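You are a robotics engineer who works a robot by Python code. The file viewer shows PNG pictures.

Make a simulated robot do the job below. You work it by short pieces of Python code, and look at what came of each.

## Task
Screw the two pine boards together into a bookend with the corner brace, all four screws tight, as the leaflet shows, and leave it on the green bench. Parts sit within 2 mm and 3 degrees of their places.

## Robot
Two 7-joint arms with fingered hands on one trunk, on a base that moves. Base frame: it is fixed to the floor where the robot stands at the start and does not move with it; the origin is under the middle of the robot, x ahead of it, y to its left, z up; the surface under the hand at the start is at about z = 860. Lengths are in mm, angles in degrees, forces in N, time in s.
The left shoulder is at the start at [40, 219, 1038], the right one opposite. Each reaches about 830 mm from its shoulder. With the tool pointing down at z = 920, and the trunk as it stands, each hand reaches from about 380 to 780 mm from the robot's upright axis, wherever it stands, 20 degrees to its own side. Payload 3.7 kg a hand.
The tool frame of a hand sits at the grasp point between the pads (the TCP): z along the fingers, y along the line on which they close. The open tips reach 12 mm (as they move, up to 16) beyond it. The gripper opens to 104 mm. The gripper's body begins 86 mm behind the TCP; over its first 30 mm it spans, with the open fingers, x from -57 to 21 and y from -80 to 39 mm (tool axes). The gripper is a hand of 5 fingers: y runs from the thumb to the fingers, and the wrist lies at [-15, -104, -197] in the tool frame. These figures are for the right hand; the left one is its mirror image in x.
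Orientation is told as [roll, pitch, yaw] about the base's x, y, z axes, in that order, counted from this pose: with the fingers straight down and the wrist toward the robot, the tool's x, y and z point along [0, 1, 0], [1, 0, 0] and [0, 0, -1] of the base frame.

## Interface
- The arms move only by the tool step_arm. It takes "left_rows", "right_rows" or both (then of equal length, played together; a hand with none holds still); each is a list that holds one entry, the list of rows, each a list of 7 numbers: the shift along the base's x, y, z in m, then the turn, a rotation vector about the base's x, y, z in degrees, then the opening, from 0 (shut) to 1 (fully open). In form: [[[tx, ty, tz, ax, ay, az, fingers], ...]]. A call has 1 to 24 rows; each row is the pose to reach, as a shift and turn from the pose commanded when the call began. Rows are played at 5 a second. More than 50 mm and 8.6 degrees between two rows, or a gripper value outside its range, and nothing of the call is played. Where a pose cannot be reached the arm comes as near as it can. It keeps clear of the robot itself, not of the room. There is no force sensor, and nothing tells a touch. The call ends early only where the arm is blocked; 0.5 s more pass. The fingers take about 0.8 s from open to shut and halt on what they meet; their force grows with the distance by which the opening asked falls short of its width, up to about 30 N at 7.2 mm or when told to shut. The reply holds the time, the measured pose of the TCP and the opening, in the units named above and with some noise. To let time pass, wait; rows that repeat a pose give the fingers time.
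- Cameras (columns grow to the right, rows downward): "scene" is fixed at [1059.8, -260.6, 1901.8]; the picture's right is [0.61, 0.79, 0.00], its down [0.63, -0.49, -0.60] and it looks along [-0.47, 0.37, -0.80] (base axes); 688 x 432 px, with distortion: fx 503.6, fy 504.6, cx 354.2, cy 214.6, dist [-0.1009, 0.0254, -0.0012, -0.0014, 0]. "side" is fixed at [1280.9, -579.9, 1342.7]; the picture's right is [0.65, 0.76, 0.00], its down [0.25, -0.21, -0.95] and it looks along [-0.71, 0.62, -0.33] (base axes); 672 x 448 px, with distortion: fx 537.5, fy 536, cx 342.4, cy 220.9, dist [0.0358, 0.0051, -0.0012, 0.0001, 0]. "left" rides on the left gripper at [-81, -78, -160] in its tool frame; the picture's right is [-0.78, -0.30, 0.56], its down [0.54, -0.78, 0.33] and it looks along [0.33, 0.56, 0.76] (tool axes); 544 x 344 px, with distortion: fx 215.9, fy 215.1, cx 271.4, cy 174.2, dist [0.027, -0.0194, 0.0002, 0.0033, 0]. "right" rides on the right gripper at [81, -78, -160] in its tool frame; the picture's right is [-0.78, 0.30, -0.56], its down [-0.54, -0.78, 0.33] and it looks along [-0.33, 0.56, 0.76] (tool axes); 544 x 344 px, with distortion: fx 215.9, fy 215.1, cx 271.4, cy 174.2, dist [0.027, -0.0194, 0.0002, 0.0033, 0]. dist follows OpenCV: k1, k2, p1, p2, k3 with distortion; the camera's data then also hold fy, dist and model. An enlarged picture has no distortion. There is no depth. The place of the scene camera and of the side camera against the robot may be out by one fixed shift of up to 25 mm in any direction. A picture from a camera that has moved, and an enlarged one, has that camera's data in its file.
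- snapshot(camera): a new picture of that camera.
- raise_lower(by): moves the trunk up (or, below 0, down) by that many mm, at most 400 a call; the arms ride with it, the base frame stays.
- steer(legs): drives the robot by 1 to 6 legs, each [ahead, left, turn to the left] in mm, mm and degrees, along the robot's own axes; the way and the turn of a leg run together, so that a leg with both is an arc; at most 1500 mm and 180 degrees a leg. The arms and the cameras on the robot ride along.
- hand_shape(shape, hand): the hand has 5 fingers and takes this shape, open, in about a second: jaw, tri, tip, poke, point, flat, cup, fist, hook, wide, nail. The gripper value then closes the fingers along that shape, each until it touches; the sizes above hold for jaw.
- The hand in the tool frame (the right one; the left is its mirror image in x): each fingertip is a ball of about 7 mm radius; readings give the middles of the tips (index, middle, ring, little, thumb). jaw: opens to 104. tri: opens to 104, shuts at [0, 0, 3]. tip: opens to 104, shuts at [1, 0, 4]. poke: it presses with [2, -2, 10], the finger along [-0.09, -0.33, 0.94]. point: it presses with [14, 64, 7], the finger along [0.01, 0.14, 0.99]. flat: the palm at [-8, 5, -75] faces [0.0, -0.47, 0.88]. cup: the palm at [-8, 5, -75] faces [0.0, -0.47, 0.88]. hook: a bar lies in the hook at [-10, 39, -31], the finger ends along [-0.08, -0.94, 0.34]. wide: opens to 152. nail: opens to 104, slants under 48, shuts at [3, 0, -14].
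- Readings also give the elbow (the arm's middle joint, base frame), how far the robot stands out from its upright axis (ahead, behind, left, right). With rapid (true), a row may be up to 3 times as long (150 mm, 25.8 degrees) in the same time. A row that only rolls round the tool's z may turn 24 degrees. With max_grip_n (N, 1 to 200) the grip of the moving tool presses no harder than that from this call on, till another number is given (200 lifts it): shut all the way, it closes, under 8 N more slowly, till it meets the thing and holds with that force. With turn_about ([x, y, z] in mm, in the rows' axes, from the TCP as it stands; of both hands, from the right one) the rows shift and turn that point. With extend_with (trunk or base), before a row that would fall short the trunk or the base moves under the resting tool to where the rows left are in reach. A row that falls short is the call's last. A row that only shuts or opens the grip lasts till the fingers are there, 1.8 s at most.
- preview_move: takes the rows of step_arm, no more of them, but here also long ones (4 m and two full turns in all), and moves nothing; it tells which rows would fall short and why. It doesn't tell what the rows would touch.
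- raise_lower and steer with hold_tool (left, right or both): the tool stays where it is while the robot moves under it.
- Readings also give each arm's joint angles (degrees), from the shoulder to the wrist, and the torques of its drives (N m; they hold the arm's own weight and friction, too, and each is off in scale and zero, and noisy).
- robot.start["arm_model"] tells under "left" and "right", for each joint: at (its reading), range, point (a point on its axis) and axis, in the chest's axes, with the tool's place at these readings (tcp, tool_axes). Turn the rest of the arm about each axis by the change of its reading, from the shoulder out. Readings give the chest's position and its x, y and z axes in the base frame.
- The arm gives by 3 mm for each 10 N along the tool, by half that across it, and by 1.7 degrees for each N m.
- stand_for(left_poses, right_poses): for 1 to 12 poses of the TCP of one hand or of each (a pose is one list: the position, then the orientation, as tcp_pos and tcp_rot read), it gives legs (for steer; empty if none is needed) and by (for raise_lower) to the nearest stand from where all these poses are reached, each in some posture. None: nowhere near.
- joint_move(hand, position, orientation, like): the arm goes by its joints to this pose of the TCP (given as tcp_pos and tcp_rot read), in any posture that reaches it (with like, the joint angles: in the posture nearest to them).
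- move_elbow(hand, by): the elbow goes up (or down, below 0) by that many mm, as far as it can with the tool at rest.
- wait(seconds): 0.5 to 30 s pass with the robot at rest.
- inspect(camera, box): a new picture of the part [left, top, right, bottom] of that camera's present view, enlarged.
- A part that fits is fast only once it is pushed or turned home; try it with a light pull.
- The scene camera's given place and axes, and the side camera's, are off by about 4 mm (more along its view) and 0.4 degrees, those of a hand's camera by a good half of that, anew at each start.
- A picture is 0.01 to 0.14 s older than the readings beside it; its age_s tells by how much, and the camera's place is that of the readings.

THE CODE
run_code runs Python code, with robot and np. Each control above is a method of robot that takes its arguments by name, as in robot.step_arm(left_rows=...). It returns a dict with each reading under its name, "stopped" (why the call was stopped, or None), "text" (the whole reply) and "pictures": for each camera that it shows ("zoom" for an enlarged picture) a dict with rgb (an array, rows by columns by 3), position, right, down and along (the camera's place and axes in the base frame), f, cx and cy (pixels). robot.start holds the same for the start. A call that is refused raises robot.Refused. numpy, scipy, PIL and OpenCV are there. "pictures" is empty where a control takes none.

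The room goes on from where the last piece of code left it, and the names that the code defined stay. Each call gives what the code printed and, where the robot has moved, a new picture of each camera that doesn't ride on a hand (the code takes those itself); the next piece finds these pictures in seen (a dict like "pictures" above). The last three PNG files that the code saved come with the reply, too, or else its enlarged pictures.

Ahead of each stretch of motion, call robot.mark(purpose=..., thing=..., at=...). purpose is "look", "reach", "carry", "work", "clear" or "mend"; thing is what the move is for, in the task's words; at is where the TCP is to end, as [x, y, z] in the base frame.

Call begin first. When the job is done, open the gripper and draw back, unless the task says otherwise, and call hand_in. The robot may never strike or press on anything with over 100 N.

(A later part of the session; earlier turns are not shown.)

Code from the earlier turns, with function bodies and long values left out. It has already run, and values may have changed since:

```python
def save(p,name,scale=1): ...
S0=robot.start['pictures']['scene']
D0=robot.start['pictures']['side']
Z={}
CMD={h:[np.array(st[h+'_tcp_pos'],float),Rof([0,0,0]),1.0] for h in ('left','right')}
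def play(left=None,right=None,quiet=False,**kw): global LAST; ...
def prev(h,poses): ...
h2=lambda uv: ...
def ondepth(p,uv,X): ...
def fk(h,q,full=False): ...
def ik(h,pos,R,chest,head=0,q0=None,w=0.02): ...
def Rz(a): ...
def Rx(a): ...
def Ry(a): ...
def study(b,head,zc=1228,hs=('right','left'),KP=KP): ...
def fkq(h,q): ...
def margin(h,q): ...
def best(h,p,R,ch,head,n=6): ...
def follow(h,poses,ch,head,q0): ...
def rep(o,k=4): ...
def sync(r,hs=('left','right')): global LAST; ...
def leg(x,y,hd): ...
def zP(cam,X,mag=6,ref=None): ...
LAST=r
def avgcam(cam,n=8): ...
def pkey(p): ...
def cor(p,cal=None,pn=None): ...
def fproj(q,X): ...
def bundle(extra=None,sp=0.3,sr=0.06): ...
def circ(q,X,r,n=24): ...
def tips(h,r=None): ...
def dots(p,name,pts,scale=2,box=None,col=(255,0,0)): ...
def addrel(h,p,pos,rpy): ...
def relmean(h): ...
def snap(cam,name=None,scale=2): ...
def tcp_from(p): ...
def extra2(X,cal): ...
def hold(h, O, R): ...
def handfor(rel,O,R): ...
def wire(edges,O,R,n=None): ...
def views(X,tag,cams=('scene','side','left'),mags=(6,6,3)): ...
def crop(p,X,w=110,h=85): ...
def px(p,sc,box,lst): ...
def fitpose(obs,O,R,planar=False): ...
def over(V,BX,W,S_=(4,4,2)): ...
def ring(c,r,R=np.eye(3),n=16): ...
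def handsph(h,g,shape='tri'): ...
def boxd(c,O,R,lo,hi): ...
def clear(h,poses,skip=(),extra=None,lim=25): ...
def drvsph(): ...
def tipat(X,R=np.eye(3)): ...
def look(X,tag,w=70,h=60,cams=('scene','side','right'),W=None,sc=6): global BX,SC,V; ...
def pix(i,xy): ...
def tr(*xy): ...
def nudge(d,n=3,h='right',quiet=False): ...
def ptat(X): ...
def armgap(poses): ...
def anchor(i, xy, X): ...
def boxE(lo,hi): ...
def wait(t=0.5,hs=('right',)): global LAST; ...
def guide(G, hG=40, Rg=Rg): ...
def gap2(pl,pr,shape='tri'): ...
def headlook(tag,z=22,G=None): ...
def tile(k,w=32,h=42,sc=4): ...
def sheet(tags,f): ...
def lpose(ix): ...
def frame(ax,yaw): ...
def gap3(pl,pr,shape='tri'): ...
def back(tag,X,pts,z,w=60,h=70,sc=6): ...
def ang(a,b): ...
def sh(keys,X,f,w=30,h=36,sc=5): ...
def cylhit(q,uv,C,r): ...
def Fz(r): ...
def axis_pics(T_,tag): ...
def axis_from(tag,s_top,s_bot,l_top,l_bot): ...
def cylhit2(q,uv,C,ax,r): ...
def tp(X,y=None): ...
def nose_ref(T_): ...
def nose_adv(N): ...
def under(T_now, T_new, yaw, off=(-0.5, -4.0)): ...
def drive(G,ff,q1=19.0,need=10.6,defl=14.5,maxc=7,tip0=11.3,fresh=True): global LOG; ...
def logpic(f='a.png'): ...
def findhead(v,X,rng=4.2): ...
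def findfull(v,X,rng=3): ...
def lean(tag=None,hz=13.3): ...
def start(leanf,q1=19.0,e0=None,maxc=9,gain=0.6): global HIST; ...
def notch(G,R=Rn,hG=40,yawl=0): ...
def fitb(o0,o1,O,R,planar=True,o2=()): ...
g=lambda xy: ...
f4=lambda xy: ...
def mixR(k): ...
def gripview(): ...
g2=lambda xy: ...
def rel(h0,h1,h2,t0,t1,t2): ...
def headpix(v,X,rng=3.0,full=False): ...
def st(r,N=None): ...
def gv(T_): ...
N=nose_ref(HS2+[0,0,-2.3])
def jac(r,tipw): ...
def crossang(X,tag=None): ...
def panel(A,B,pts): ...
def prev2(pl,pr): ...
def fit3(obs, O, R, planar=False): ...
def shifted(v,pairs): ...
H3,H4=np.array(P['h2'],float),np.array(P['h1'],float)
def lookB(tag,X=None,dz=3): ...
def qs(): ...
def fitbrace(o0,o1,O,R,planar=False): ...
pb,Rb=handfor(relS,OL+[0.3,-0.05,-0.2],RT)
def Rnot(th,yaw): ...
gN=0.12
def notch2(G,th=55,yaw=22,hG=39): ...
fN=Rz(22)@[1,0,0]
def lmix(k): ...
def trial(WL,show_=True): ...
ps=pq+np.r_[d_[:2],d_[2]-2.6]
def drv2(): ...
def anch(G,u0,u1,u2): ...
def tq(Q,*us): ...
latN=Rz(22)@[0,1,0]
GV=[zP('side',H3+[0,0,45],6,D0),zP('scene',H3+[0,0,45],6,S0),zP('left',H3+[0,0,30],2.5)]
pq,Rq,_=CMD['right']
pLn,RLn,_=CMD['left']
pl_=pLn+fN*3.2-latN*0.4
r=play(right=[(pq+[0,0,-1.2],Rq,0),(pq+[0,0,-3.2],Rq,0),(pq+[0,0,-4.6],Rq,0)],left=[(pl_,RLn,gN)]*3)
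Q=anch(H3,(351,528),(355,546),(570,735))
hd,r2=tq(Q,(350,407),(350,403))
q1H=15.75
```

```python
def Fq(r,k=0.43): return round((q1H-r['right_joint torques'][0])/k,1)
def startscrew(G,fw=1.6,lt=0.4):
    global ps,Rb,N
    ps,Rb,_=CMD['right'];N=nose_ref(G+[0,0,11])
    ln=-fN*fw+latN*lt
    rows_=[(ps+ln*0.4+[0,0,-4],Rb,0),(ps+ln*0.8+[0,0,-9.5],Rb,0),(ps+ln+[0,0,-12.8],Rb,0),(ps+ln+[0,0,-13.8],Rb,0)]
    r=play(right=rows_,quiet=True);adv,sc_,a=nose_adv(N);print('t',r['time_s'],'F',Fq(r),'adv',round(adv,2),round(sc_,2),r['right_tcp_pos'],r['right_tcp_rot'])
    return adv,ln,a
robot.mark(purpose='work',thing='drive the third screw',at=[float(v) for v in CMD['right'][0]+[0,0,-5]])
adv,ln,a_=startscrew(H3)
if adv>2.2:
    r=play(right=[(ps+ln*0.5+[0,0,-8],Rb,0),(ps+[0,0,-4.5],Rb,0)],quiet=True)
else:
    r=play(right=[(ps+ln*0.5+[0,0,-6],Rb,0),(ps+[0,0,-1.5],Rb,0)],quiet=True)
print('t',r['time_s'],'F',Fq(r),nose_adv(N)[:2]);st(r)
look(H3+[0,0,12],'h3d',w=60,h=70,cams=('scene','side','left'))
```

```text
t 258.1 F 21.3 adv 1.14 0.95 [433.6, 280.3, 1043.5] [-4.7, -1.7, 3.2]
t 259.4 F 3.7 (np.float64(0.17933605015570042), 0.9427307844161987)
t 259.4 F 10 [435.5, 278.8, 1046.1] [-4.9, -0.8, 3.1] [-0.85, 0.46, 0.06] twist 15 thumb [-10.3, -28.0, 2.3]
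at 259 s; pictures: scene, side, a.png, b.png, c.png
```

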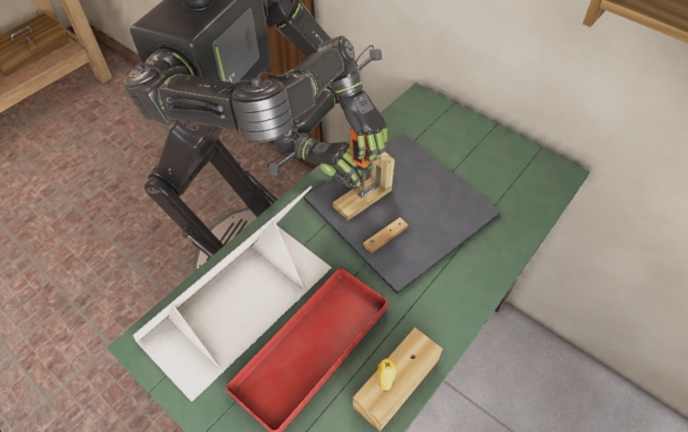

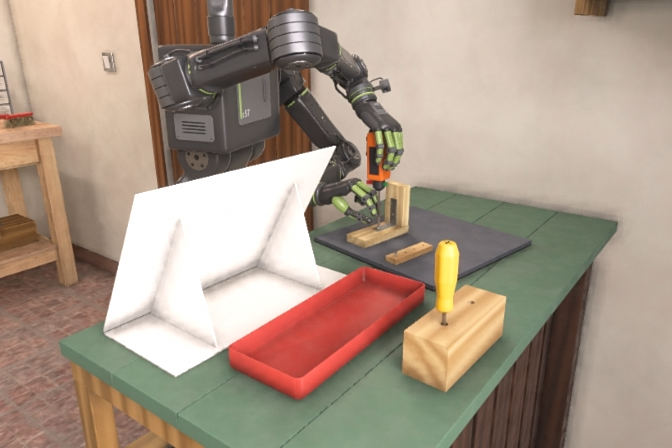

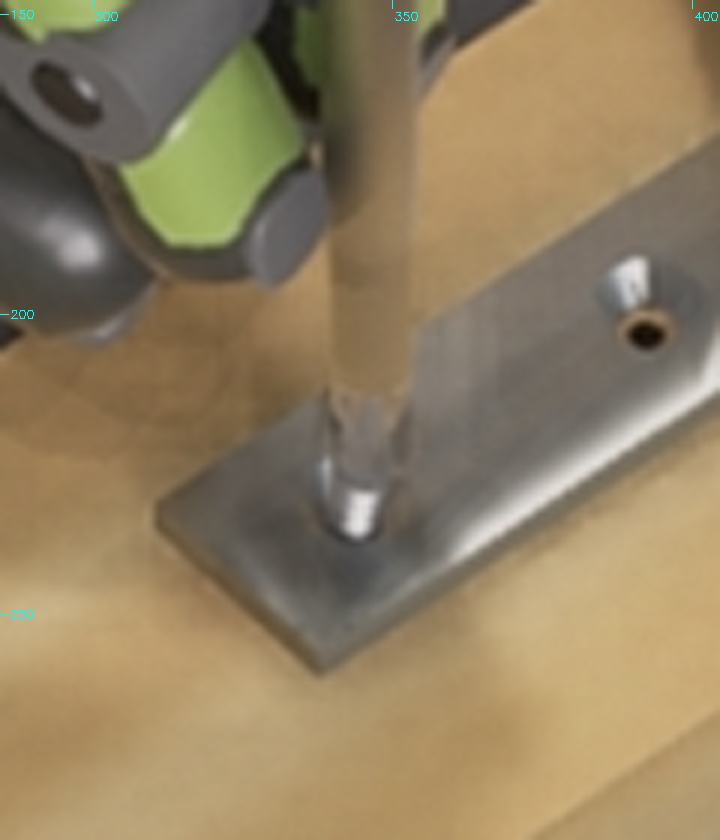

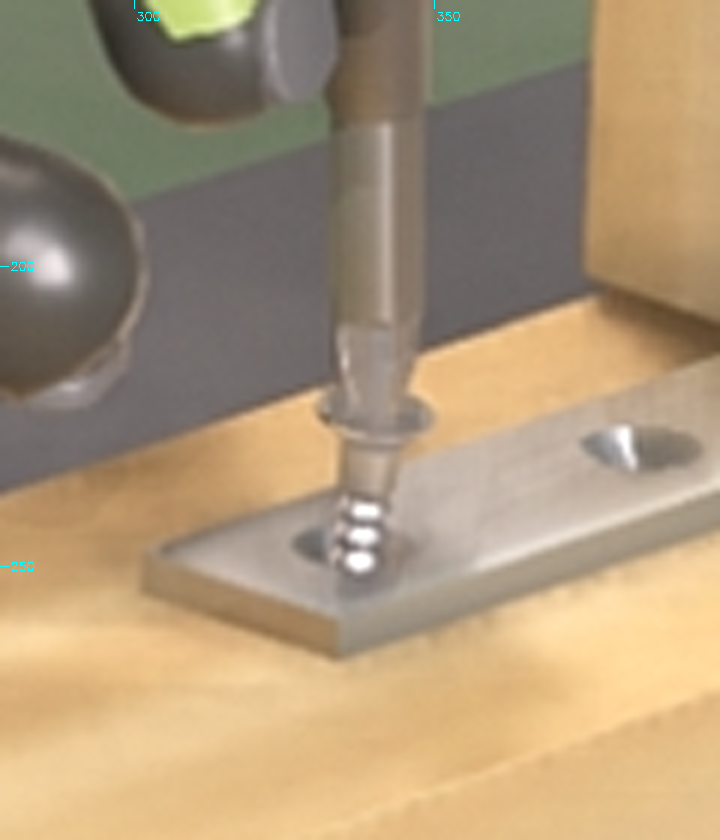

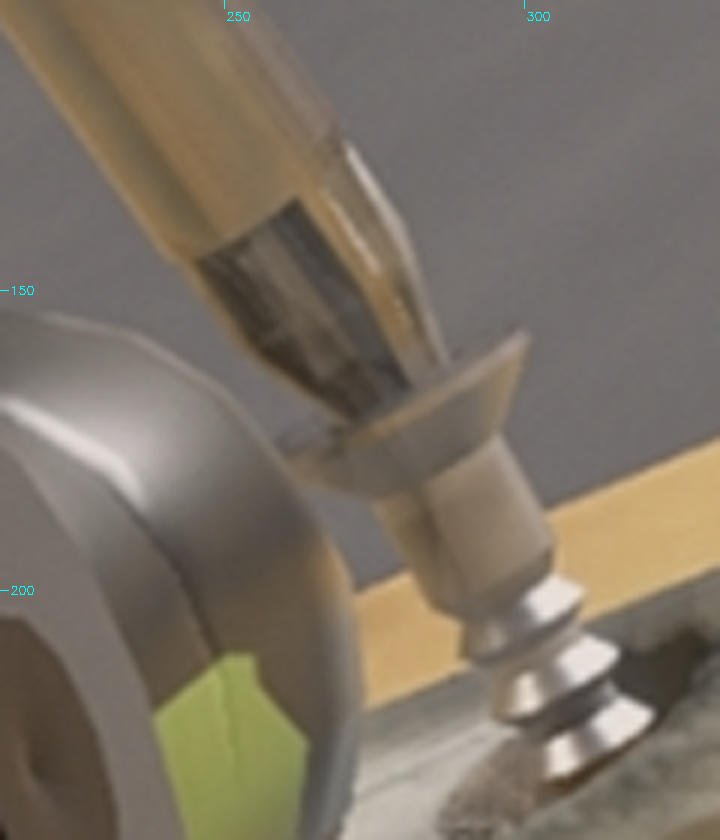

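```python
Q=anch(H3,(351,528),(354,546),(572,735))
hd,r2=tq(Q,(371,422),(375,414),(400,394));print(hd-H3,r2,Rz(-22)@(hd-H3))
Z['t0']=N['a'];Z['t1']=a_;Z['t2']=zP('side',N['T']+[0,0,60],4,D0)
sh(['t0','t1','t2'],H3+[0,0,70],'a.png',w=70,h=150,sc=3)
sh(['t0','t1','t2'],H3+[0,0,18],'b.png',w=30,h=40,sc=7)
print(LAST['left_tcp_pos'],LAST['right_fingertips'])
```

```text
[ 1.8   0.12 13.1 ] [0.2, 0.2, 0.1] [ 1.71 -0.56 13.1 ]
[419.7, 258.8, 921.1] [[6.9, 19.9, 3.7], [-10.3, 25.8, 4.0], [-27.2, 29.2, -0.4], [-42.7, 20.8, -11.9], [-10.3, -28.0, 2.3]]
at 259 s; pictures: a.png, b.png
```

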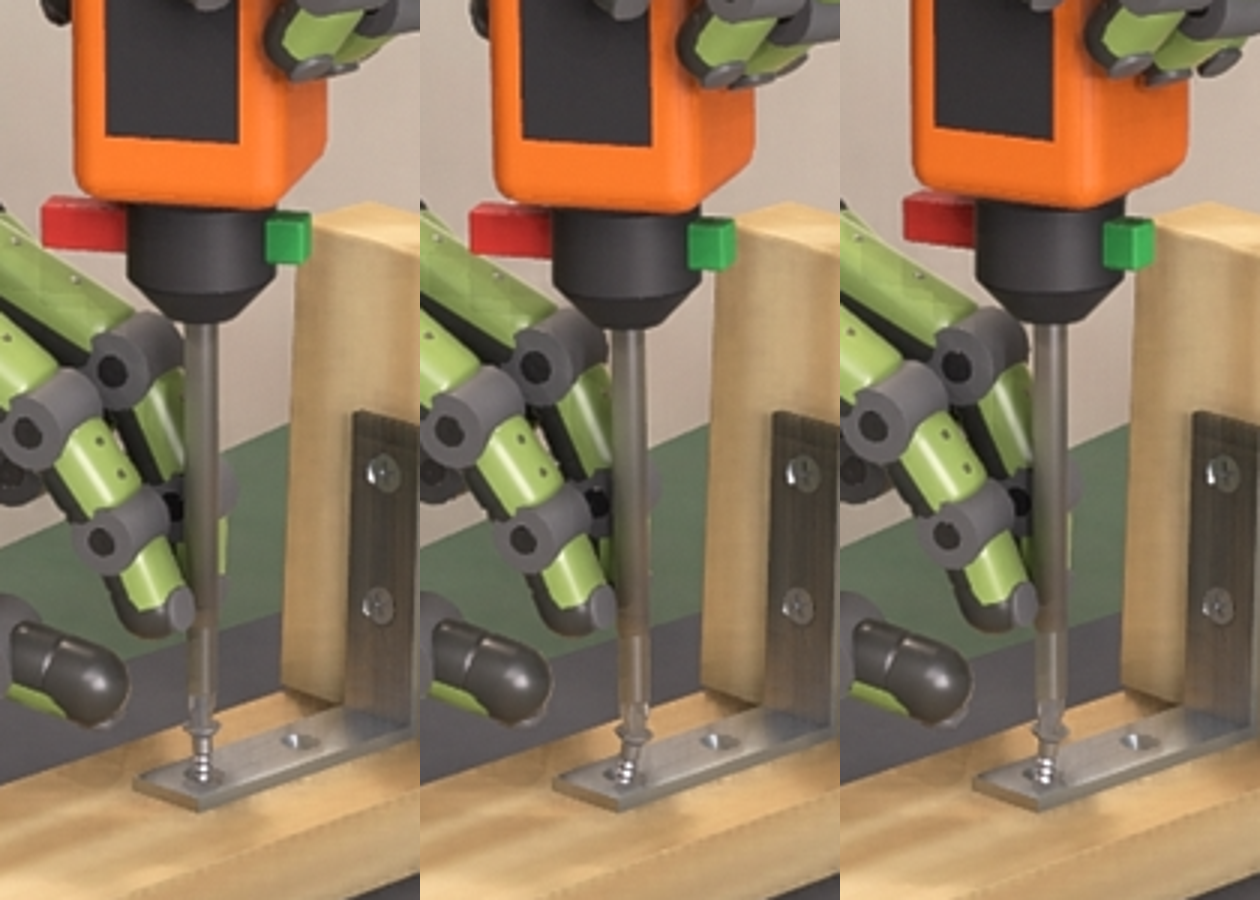

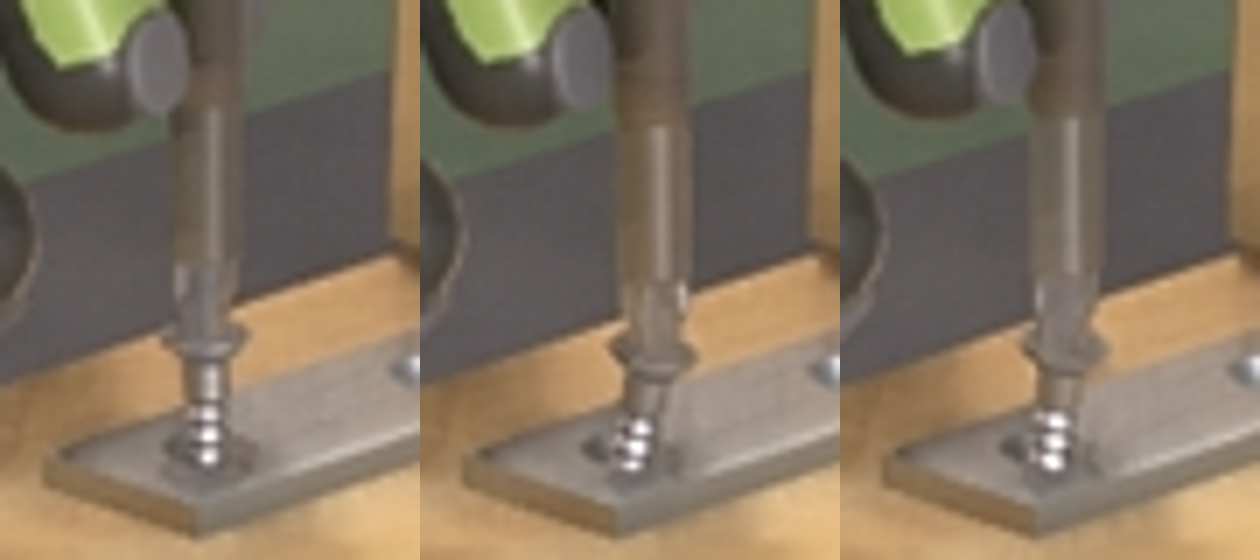

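```python
ps0=ps.copy()
p1_=ps0+[0,0,-1.0]-fN*4.5+latN*0.5
r=play(right=[(p1_+fN*2,Rb,0),(p1_,Rb,0)],quiet=True);print('F',Fq(r),r['left_tcp_pos'],r['left_fingertips']);st(r)
look(H3+[0,0,12],'h3e',w=60,h=70,cams=('scene','side','left'))
```

```text
F 5.0 [419.7, 258.5, 921.0] [[-8.0, 13.1, 4.3], [8.5, 14.3, 4.5], [25.2, -7.4, -56.3], [36.0, -8.0, -62.0], [0.6, -14.2, 2.6]]
t 260.3 F 12 [430.8, 277.8, 1048.5] [-4.8, -1.5, 3.1] [-0.01, 0.2, -0.01] twist 14 thumb [-10.3, -28.0, 2.3]
at 261 s; pictures: scene, side, a.png, b.png, c.png
```

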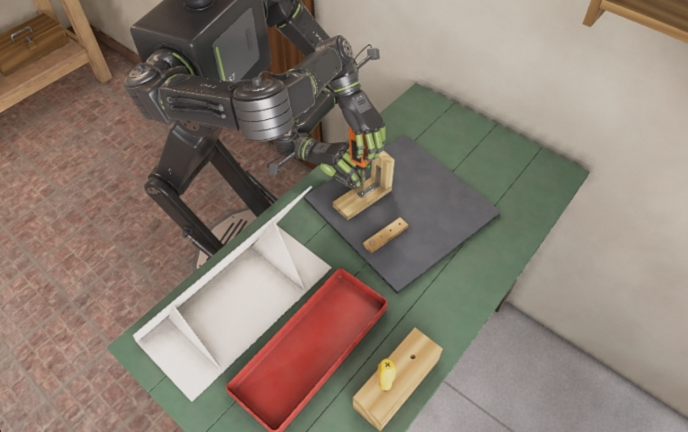

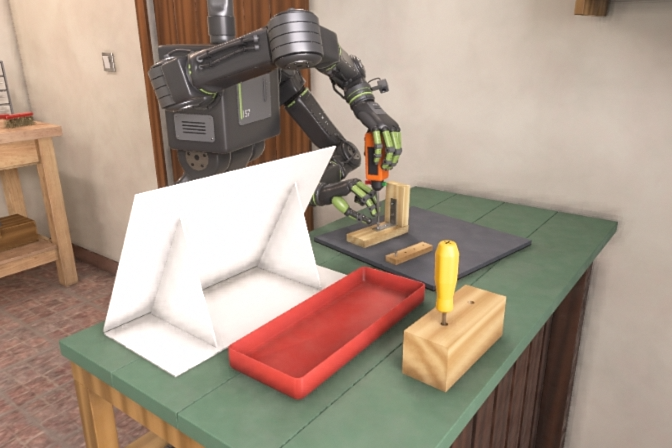

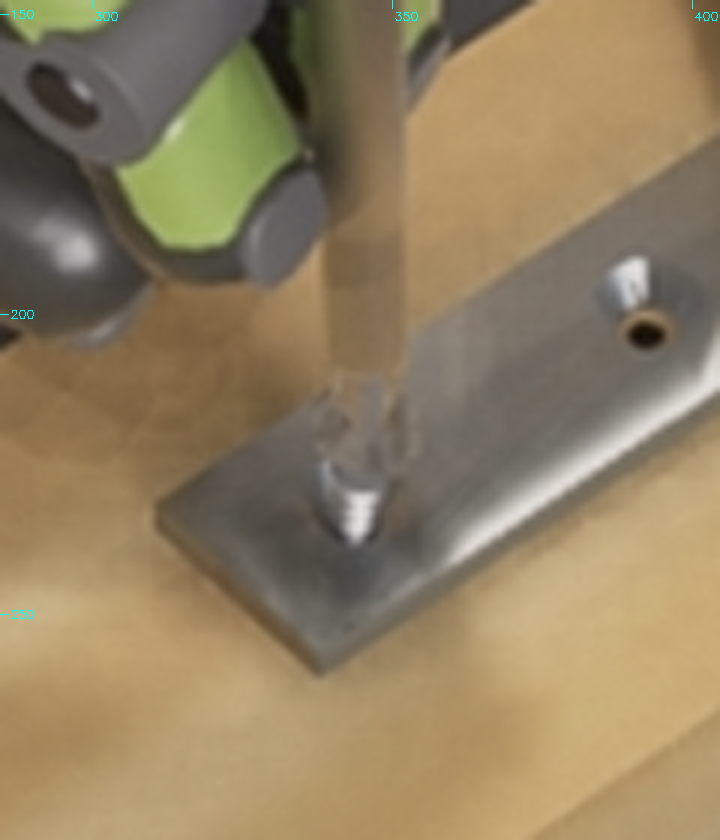

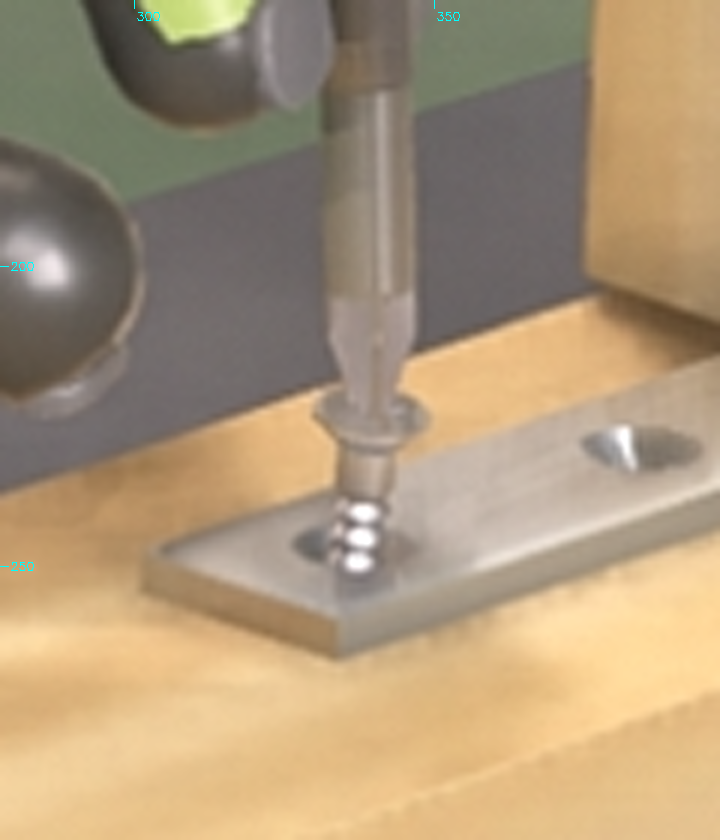

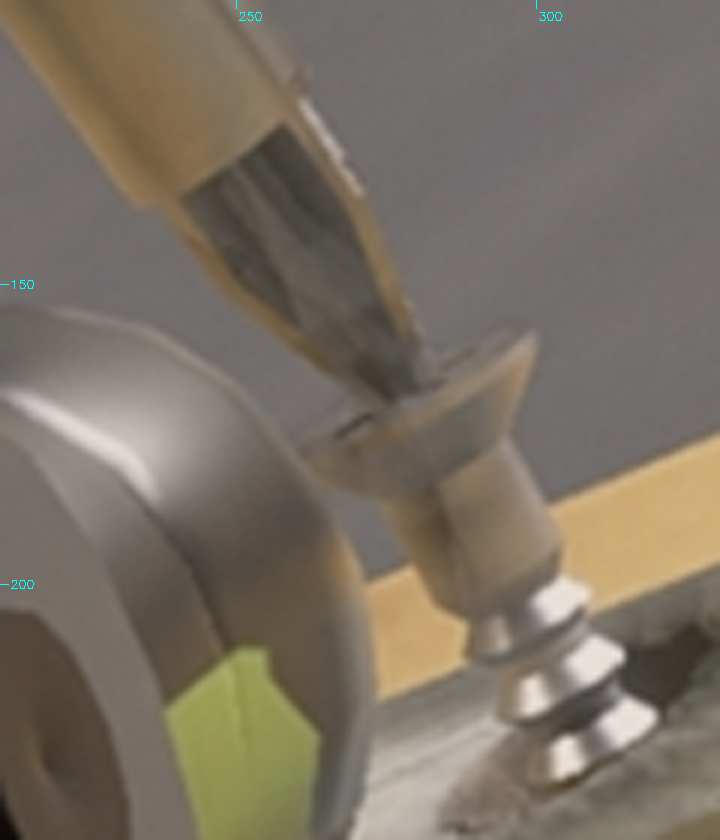

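```python
look(H3+[0,0,14],'h3f',w=36,h=36,cams=('scene','side','right'),sc=10)
```

```text
at 261 s; pictures: a.png, b.png, c.png
```

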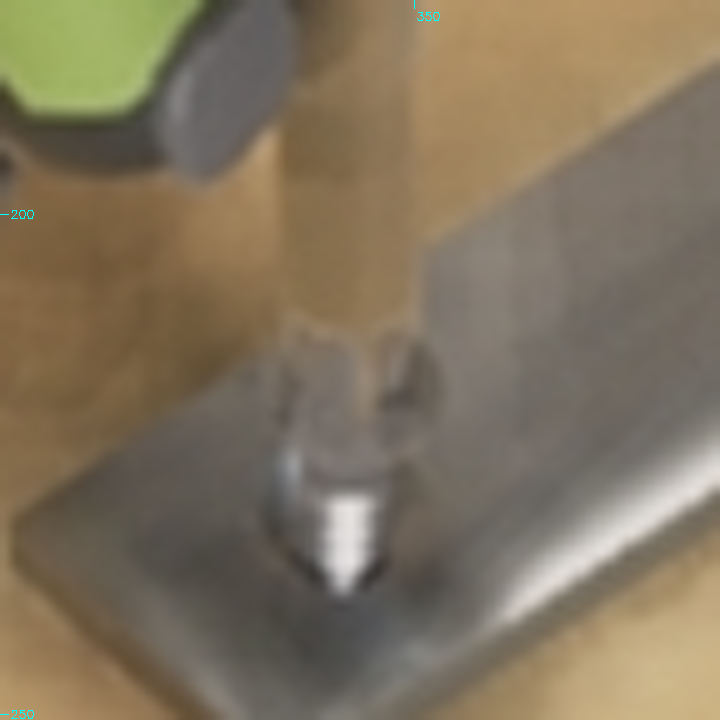

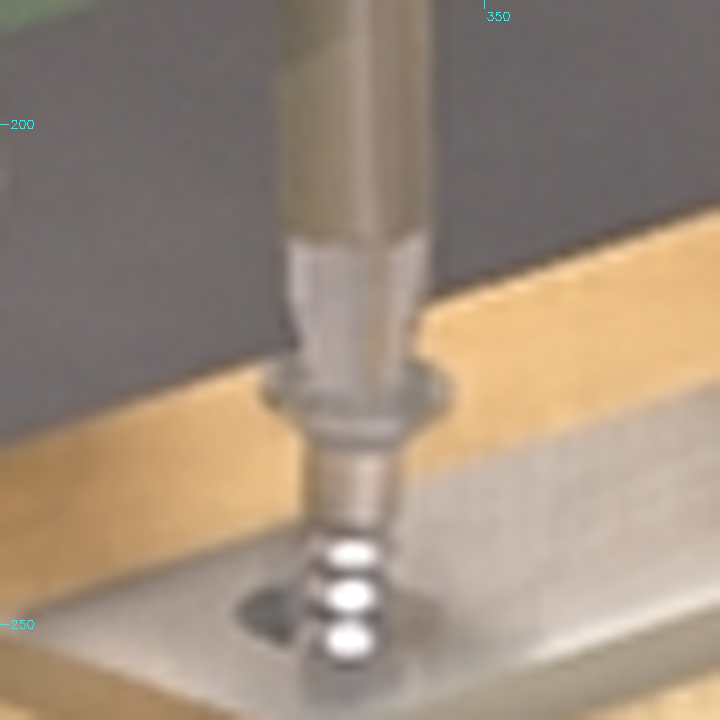

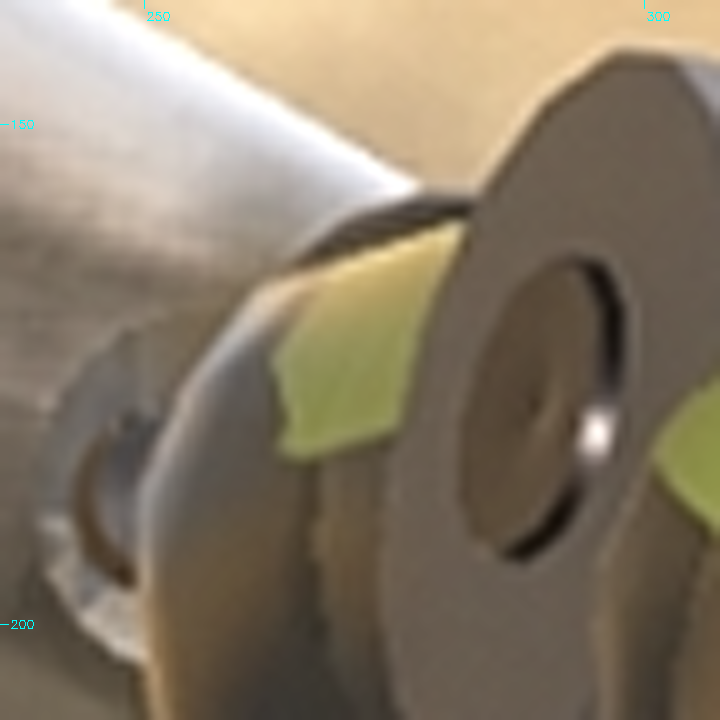

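```python
pLn,RLn,_=CMD['left'];pl_=pLn-fN*1.7+latN*0.4
p1_=p1_+[0,0,0.7]
r=play(left=[(pl_,RLn,gN)],right=[(p1_,Rb,0)],quiet=True);print('F',Fq(r),r['left_tcp_pos'],r['left_fingertips']);st(r)
look(H3+[0,0,12],'h3g',w=60,h=70,cams=('scene','side','left'))
```

```text
F 1.7 [418.7, 258.1, 922.1] [[-8.3, 13.2, 3.4], [8.5, 14.3, 4.5], [25.2, -7.4, -56.3], [36.0, -8.0, -62.0], [0.6, -14.2, 2.6]]
t 262.2 F 8 [430.9, 278.5, 1046.2] [-4.7, -1.2, 3.2] [-0.52, 0.79, -0.16] twist 17 thumb [-12.7, -27.2, 0.4]
at 262 s; pictures: scene, side, a.png, b.png, c.png
```

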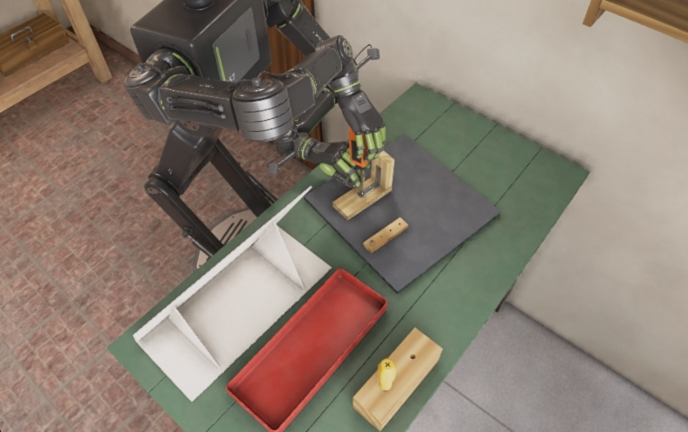

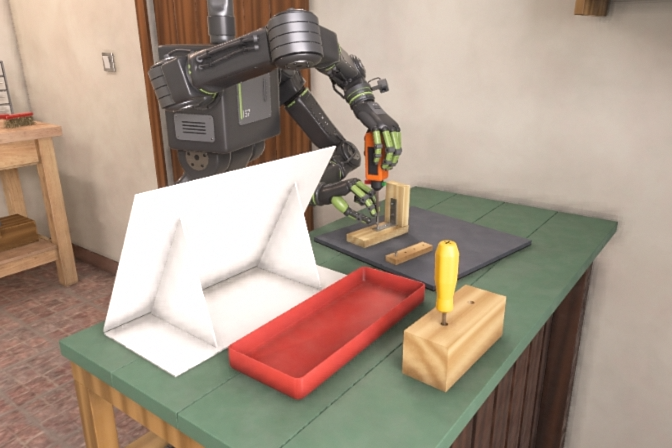

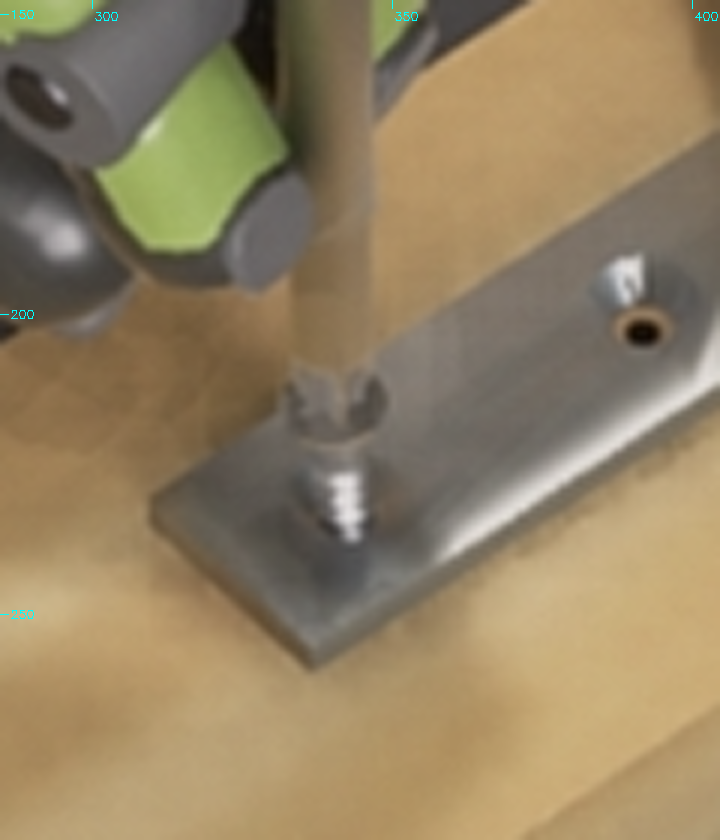

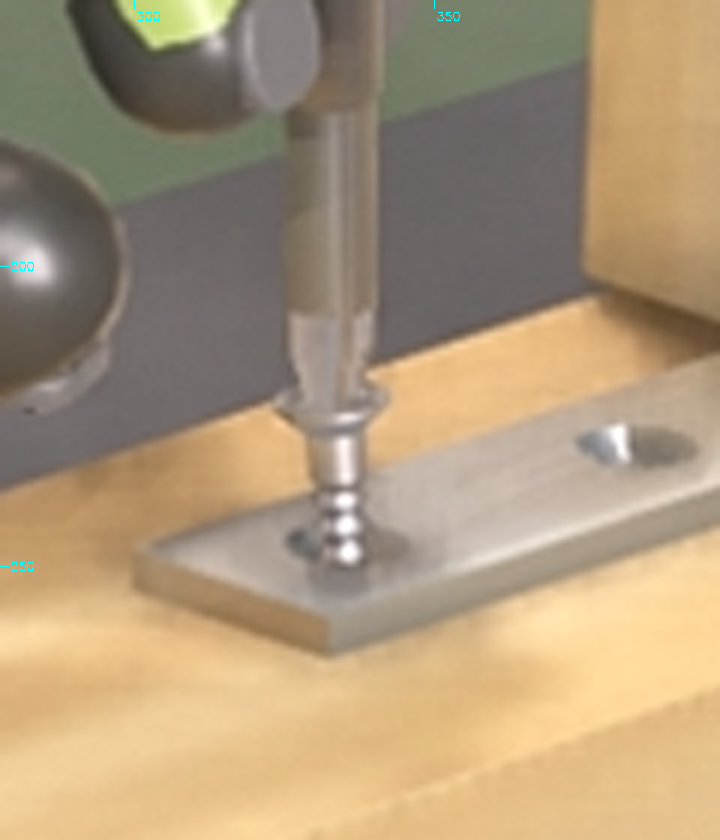

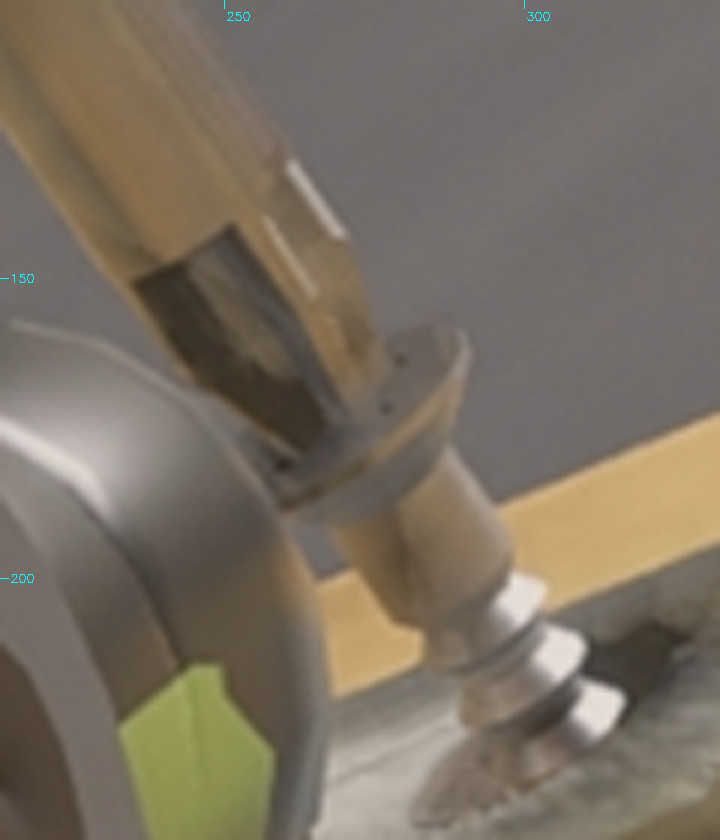

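```python
H3n=H3+[-0.6,-0.2,0]
Q=anch(H3n,(343,525),(347,545),(552,722))
hd,r2=tq(Q,(336,403),(332,402),(350,412));print(hd-H3n,r2,Rz(-22)@(hd-H3n))
hd,r2=tq(Q,(336,403),(332,402));print(hd-H3n,r2,Rz(-22)@(hd-H3n))
GV=[zP('side',H3+[0,0,45],6,D0),zP('scene',H3+[0,0,45],6,S0),zP('left',H3+[0,0,36],5)];save(GV[0],'a.png',2);save(GV[1],'b.png',2);save(GV[2],'c.png',2)
```

```text
[-0.59 -0.63 13.34] [0.2, 0.2, 0.1] [-0.78 -0.36 13.34]
[-0.87 -0.37 13.1 ] [0.1, 0.1] [-0.95 -0.02 13.1 ]
at 262 s; pictures: a.png, b.png, c.png
```

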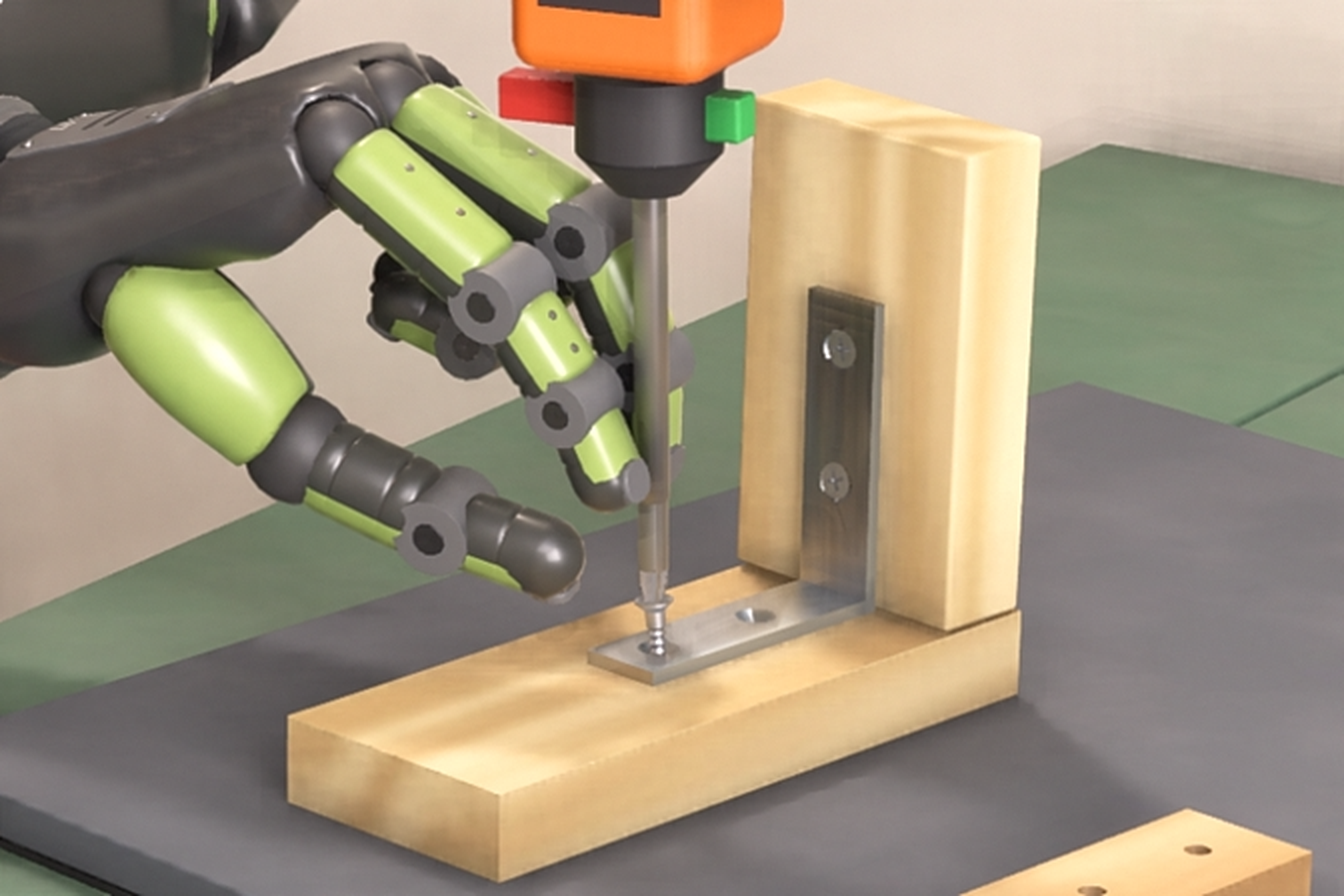

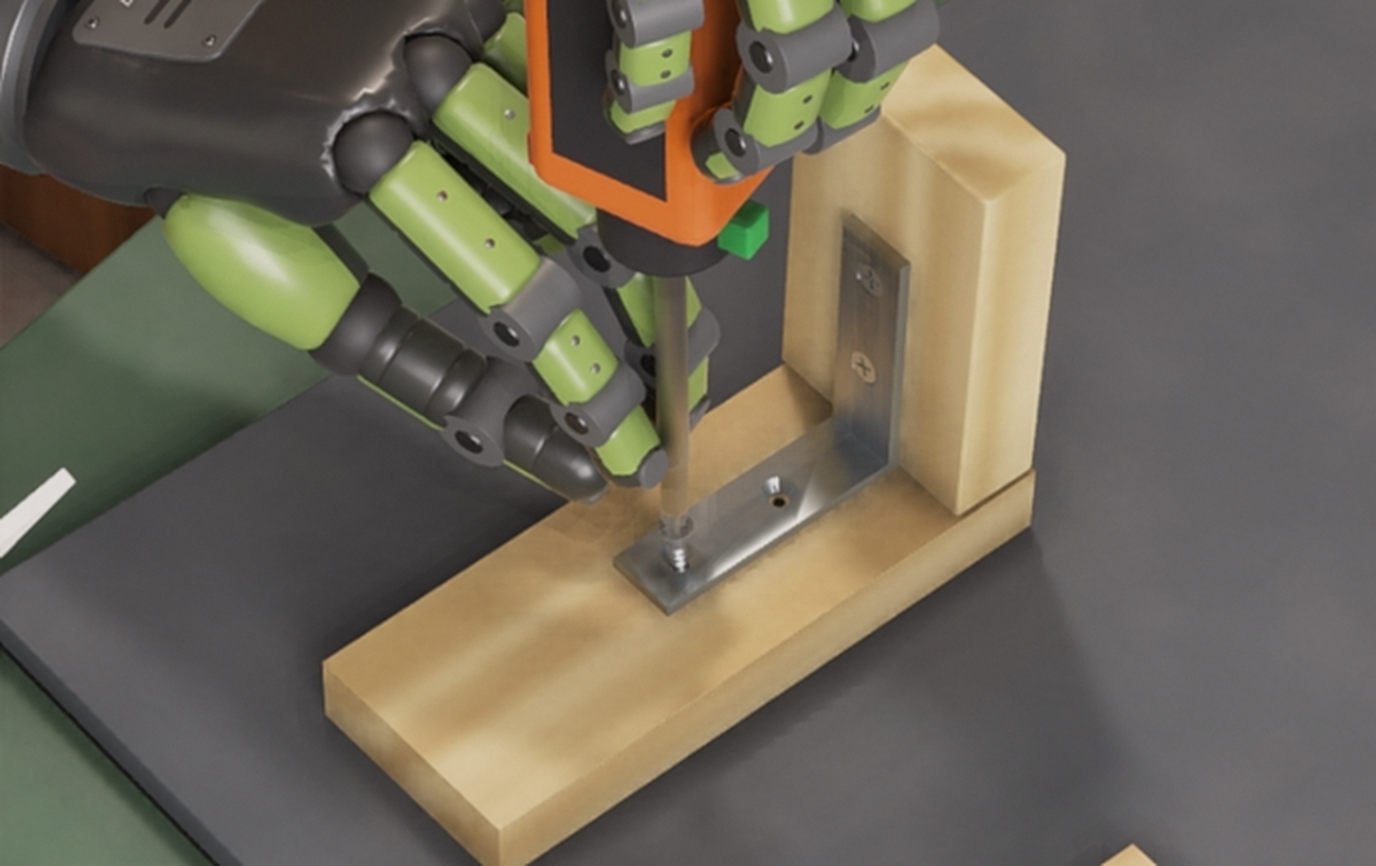

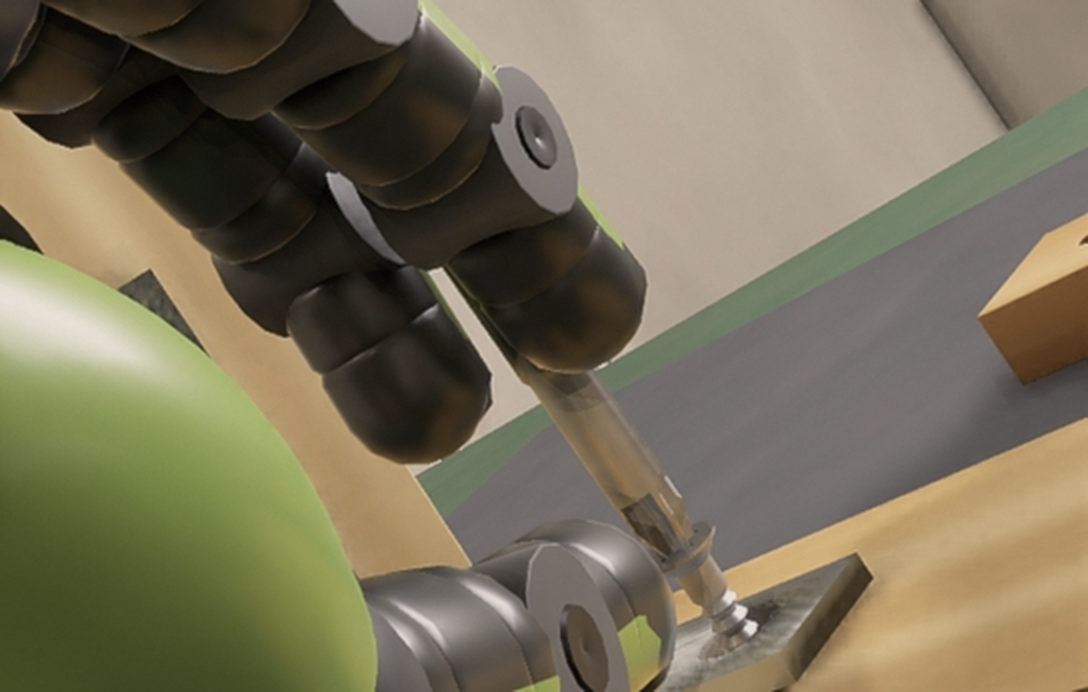

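```python
pLn,RLn,_=CMD['left'];pl_=pLn+fN*1.2+latN*0.1
r=play(left=[(pl_,RLn,gN)],quiet=True);print('F',Fq(r),r['left_tcp_pos'],r['left_fingertips']);st(r)
look(H3+[0,0,12],'h3h',w=60,h=70,cams=('scene','side','left'))
```

```text
F 0.4 [420.2, 258.0, 921.8] [[-7.7, 12.5, 3.5], [9.5, 12.7, 4.8], [25.2, -7.4, -56.3], [36.0, -8.0, -62.0], [0.6, -14.2, 2.6]]
t 262.9 F 7 [431.2, 278.6, 1046.3] [-4.6, -1.2, 3.2] [-0.53, 0.87, -0.12] twist 17 thumb [-12.7, -27.2, 0.4]
at 263 s; pictures: scene, side, a.png, b.png, c.png
```

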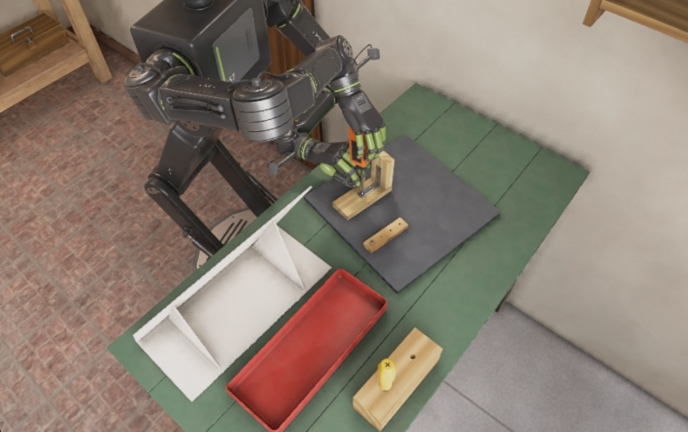

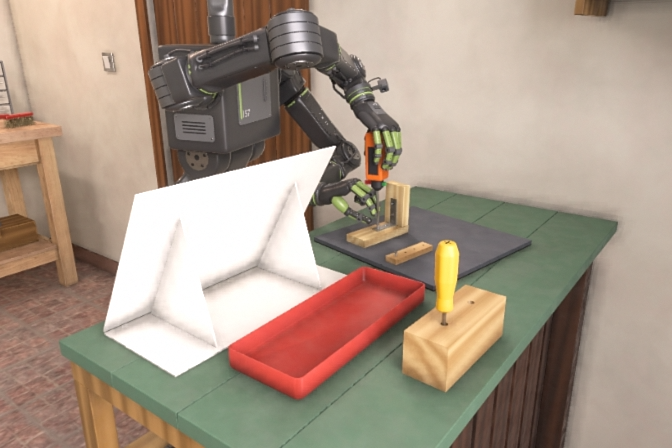

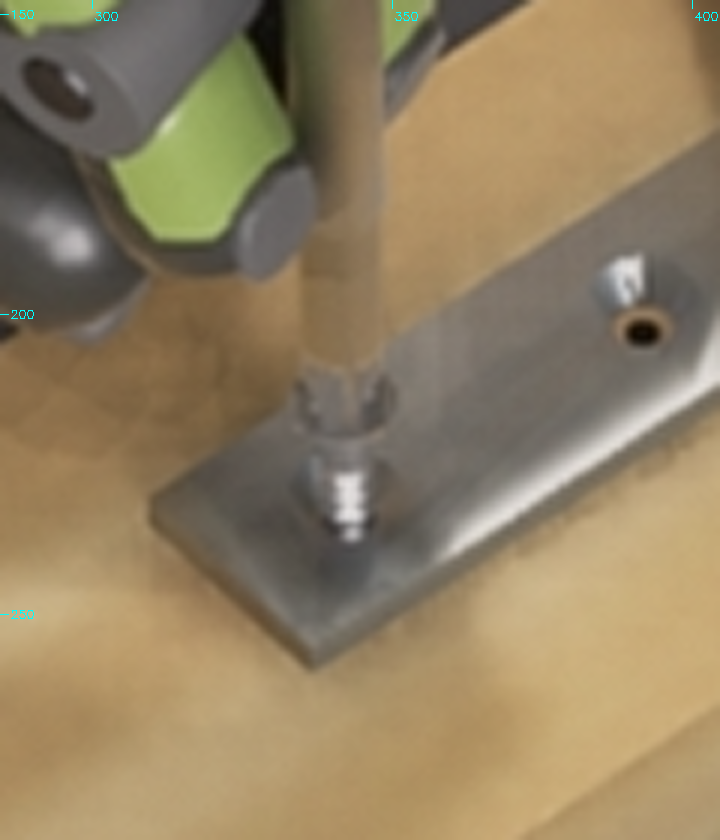

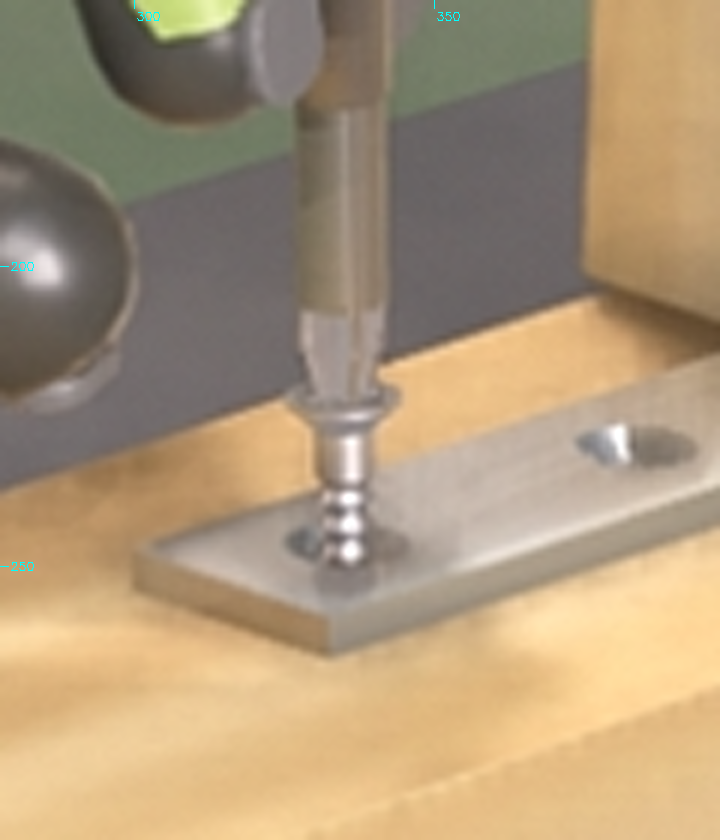

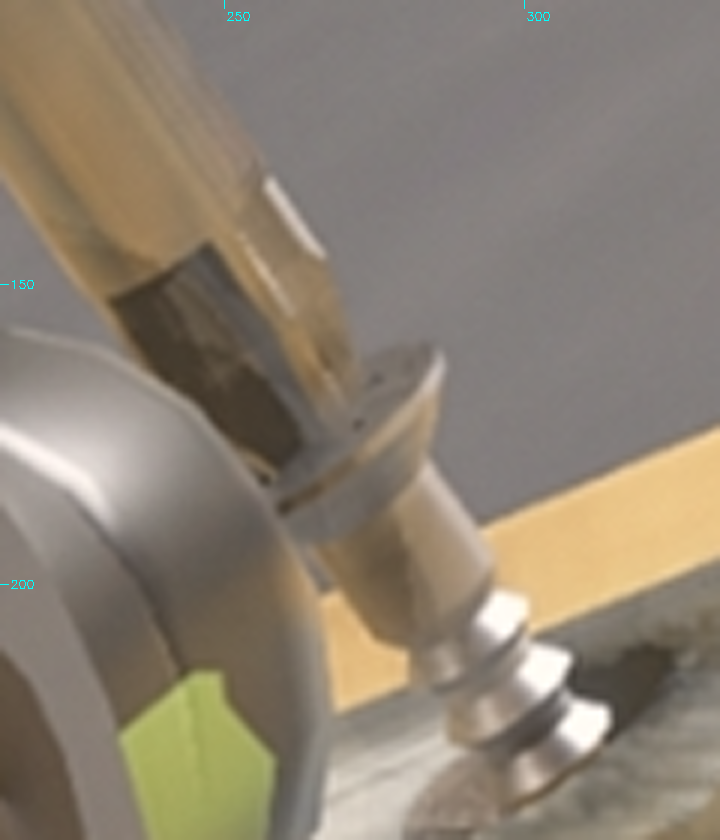

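```python
Q=anch(H3n,(343,525),(347,545),(540,735))
hd,r2=tq(Q,(344,398),(344,399),(325,427));print(hd-H3n,r2,Rz(-22)@(hd-H3n))
CMD['right'][0]=CMD['right'][0].copy()
adv,ln,a_=startscrew(H3n,fw=0.3,lt=-0.3)
if adv>2.2:
    r=play(right=[(ps+fN*1.5+[0,0,-8],Rb,0),(ps+fN*3+[0,0,-4.5],Rb,0)],quiet=True)
else:
    r=play(right=[(ps+ln*0.5+[0,0,-6],Rb,0),(ps+[0,0,-0.5],Rb,0)],quiet=True)
print('t',r['time_s'],'F',Fq(r),nose_adv(N)[:2]);st(r)
look(H3+[0,0,12],'h3i',w=60,h=70,cams=('scene','side'))
Z['t0']=N['a'];Z['t1']=a_;Z['t2']=zP('side',N['T']+[0,0,60],4,D0)
sh(['t0','t1','t2'],H3+[0,0,18],'c.png',w=30,h=40,sc=7)
```

```text
[-0.39  0.08 13.42] [0.2, 0.1, 0.1] [-0.33  0.22 13.42]
t 264.2 F 22.2 adv 0.54 0.97 [428.6, 279.4, 1043.4] [-4.7, -1.7, 3.1]
t 265.4 F 5.7 (np.float64(-1.3700889497282378), 0.9586685299873352)
t 265.4 F 12 [430.3, 276.3, 1047.4] [-5.0, -1.2, 3.1] [-0.6, 0.12, 0.08] twist 13 thumb [-8.0, -26.8, 2.1]
at 268 s; pictures: scene, side, a.png, b.png, c.png
```

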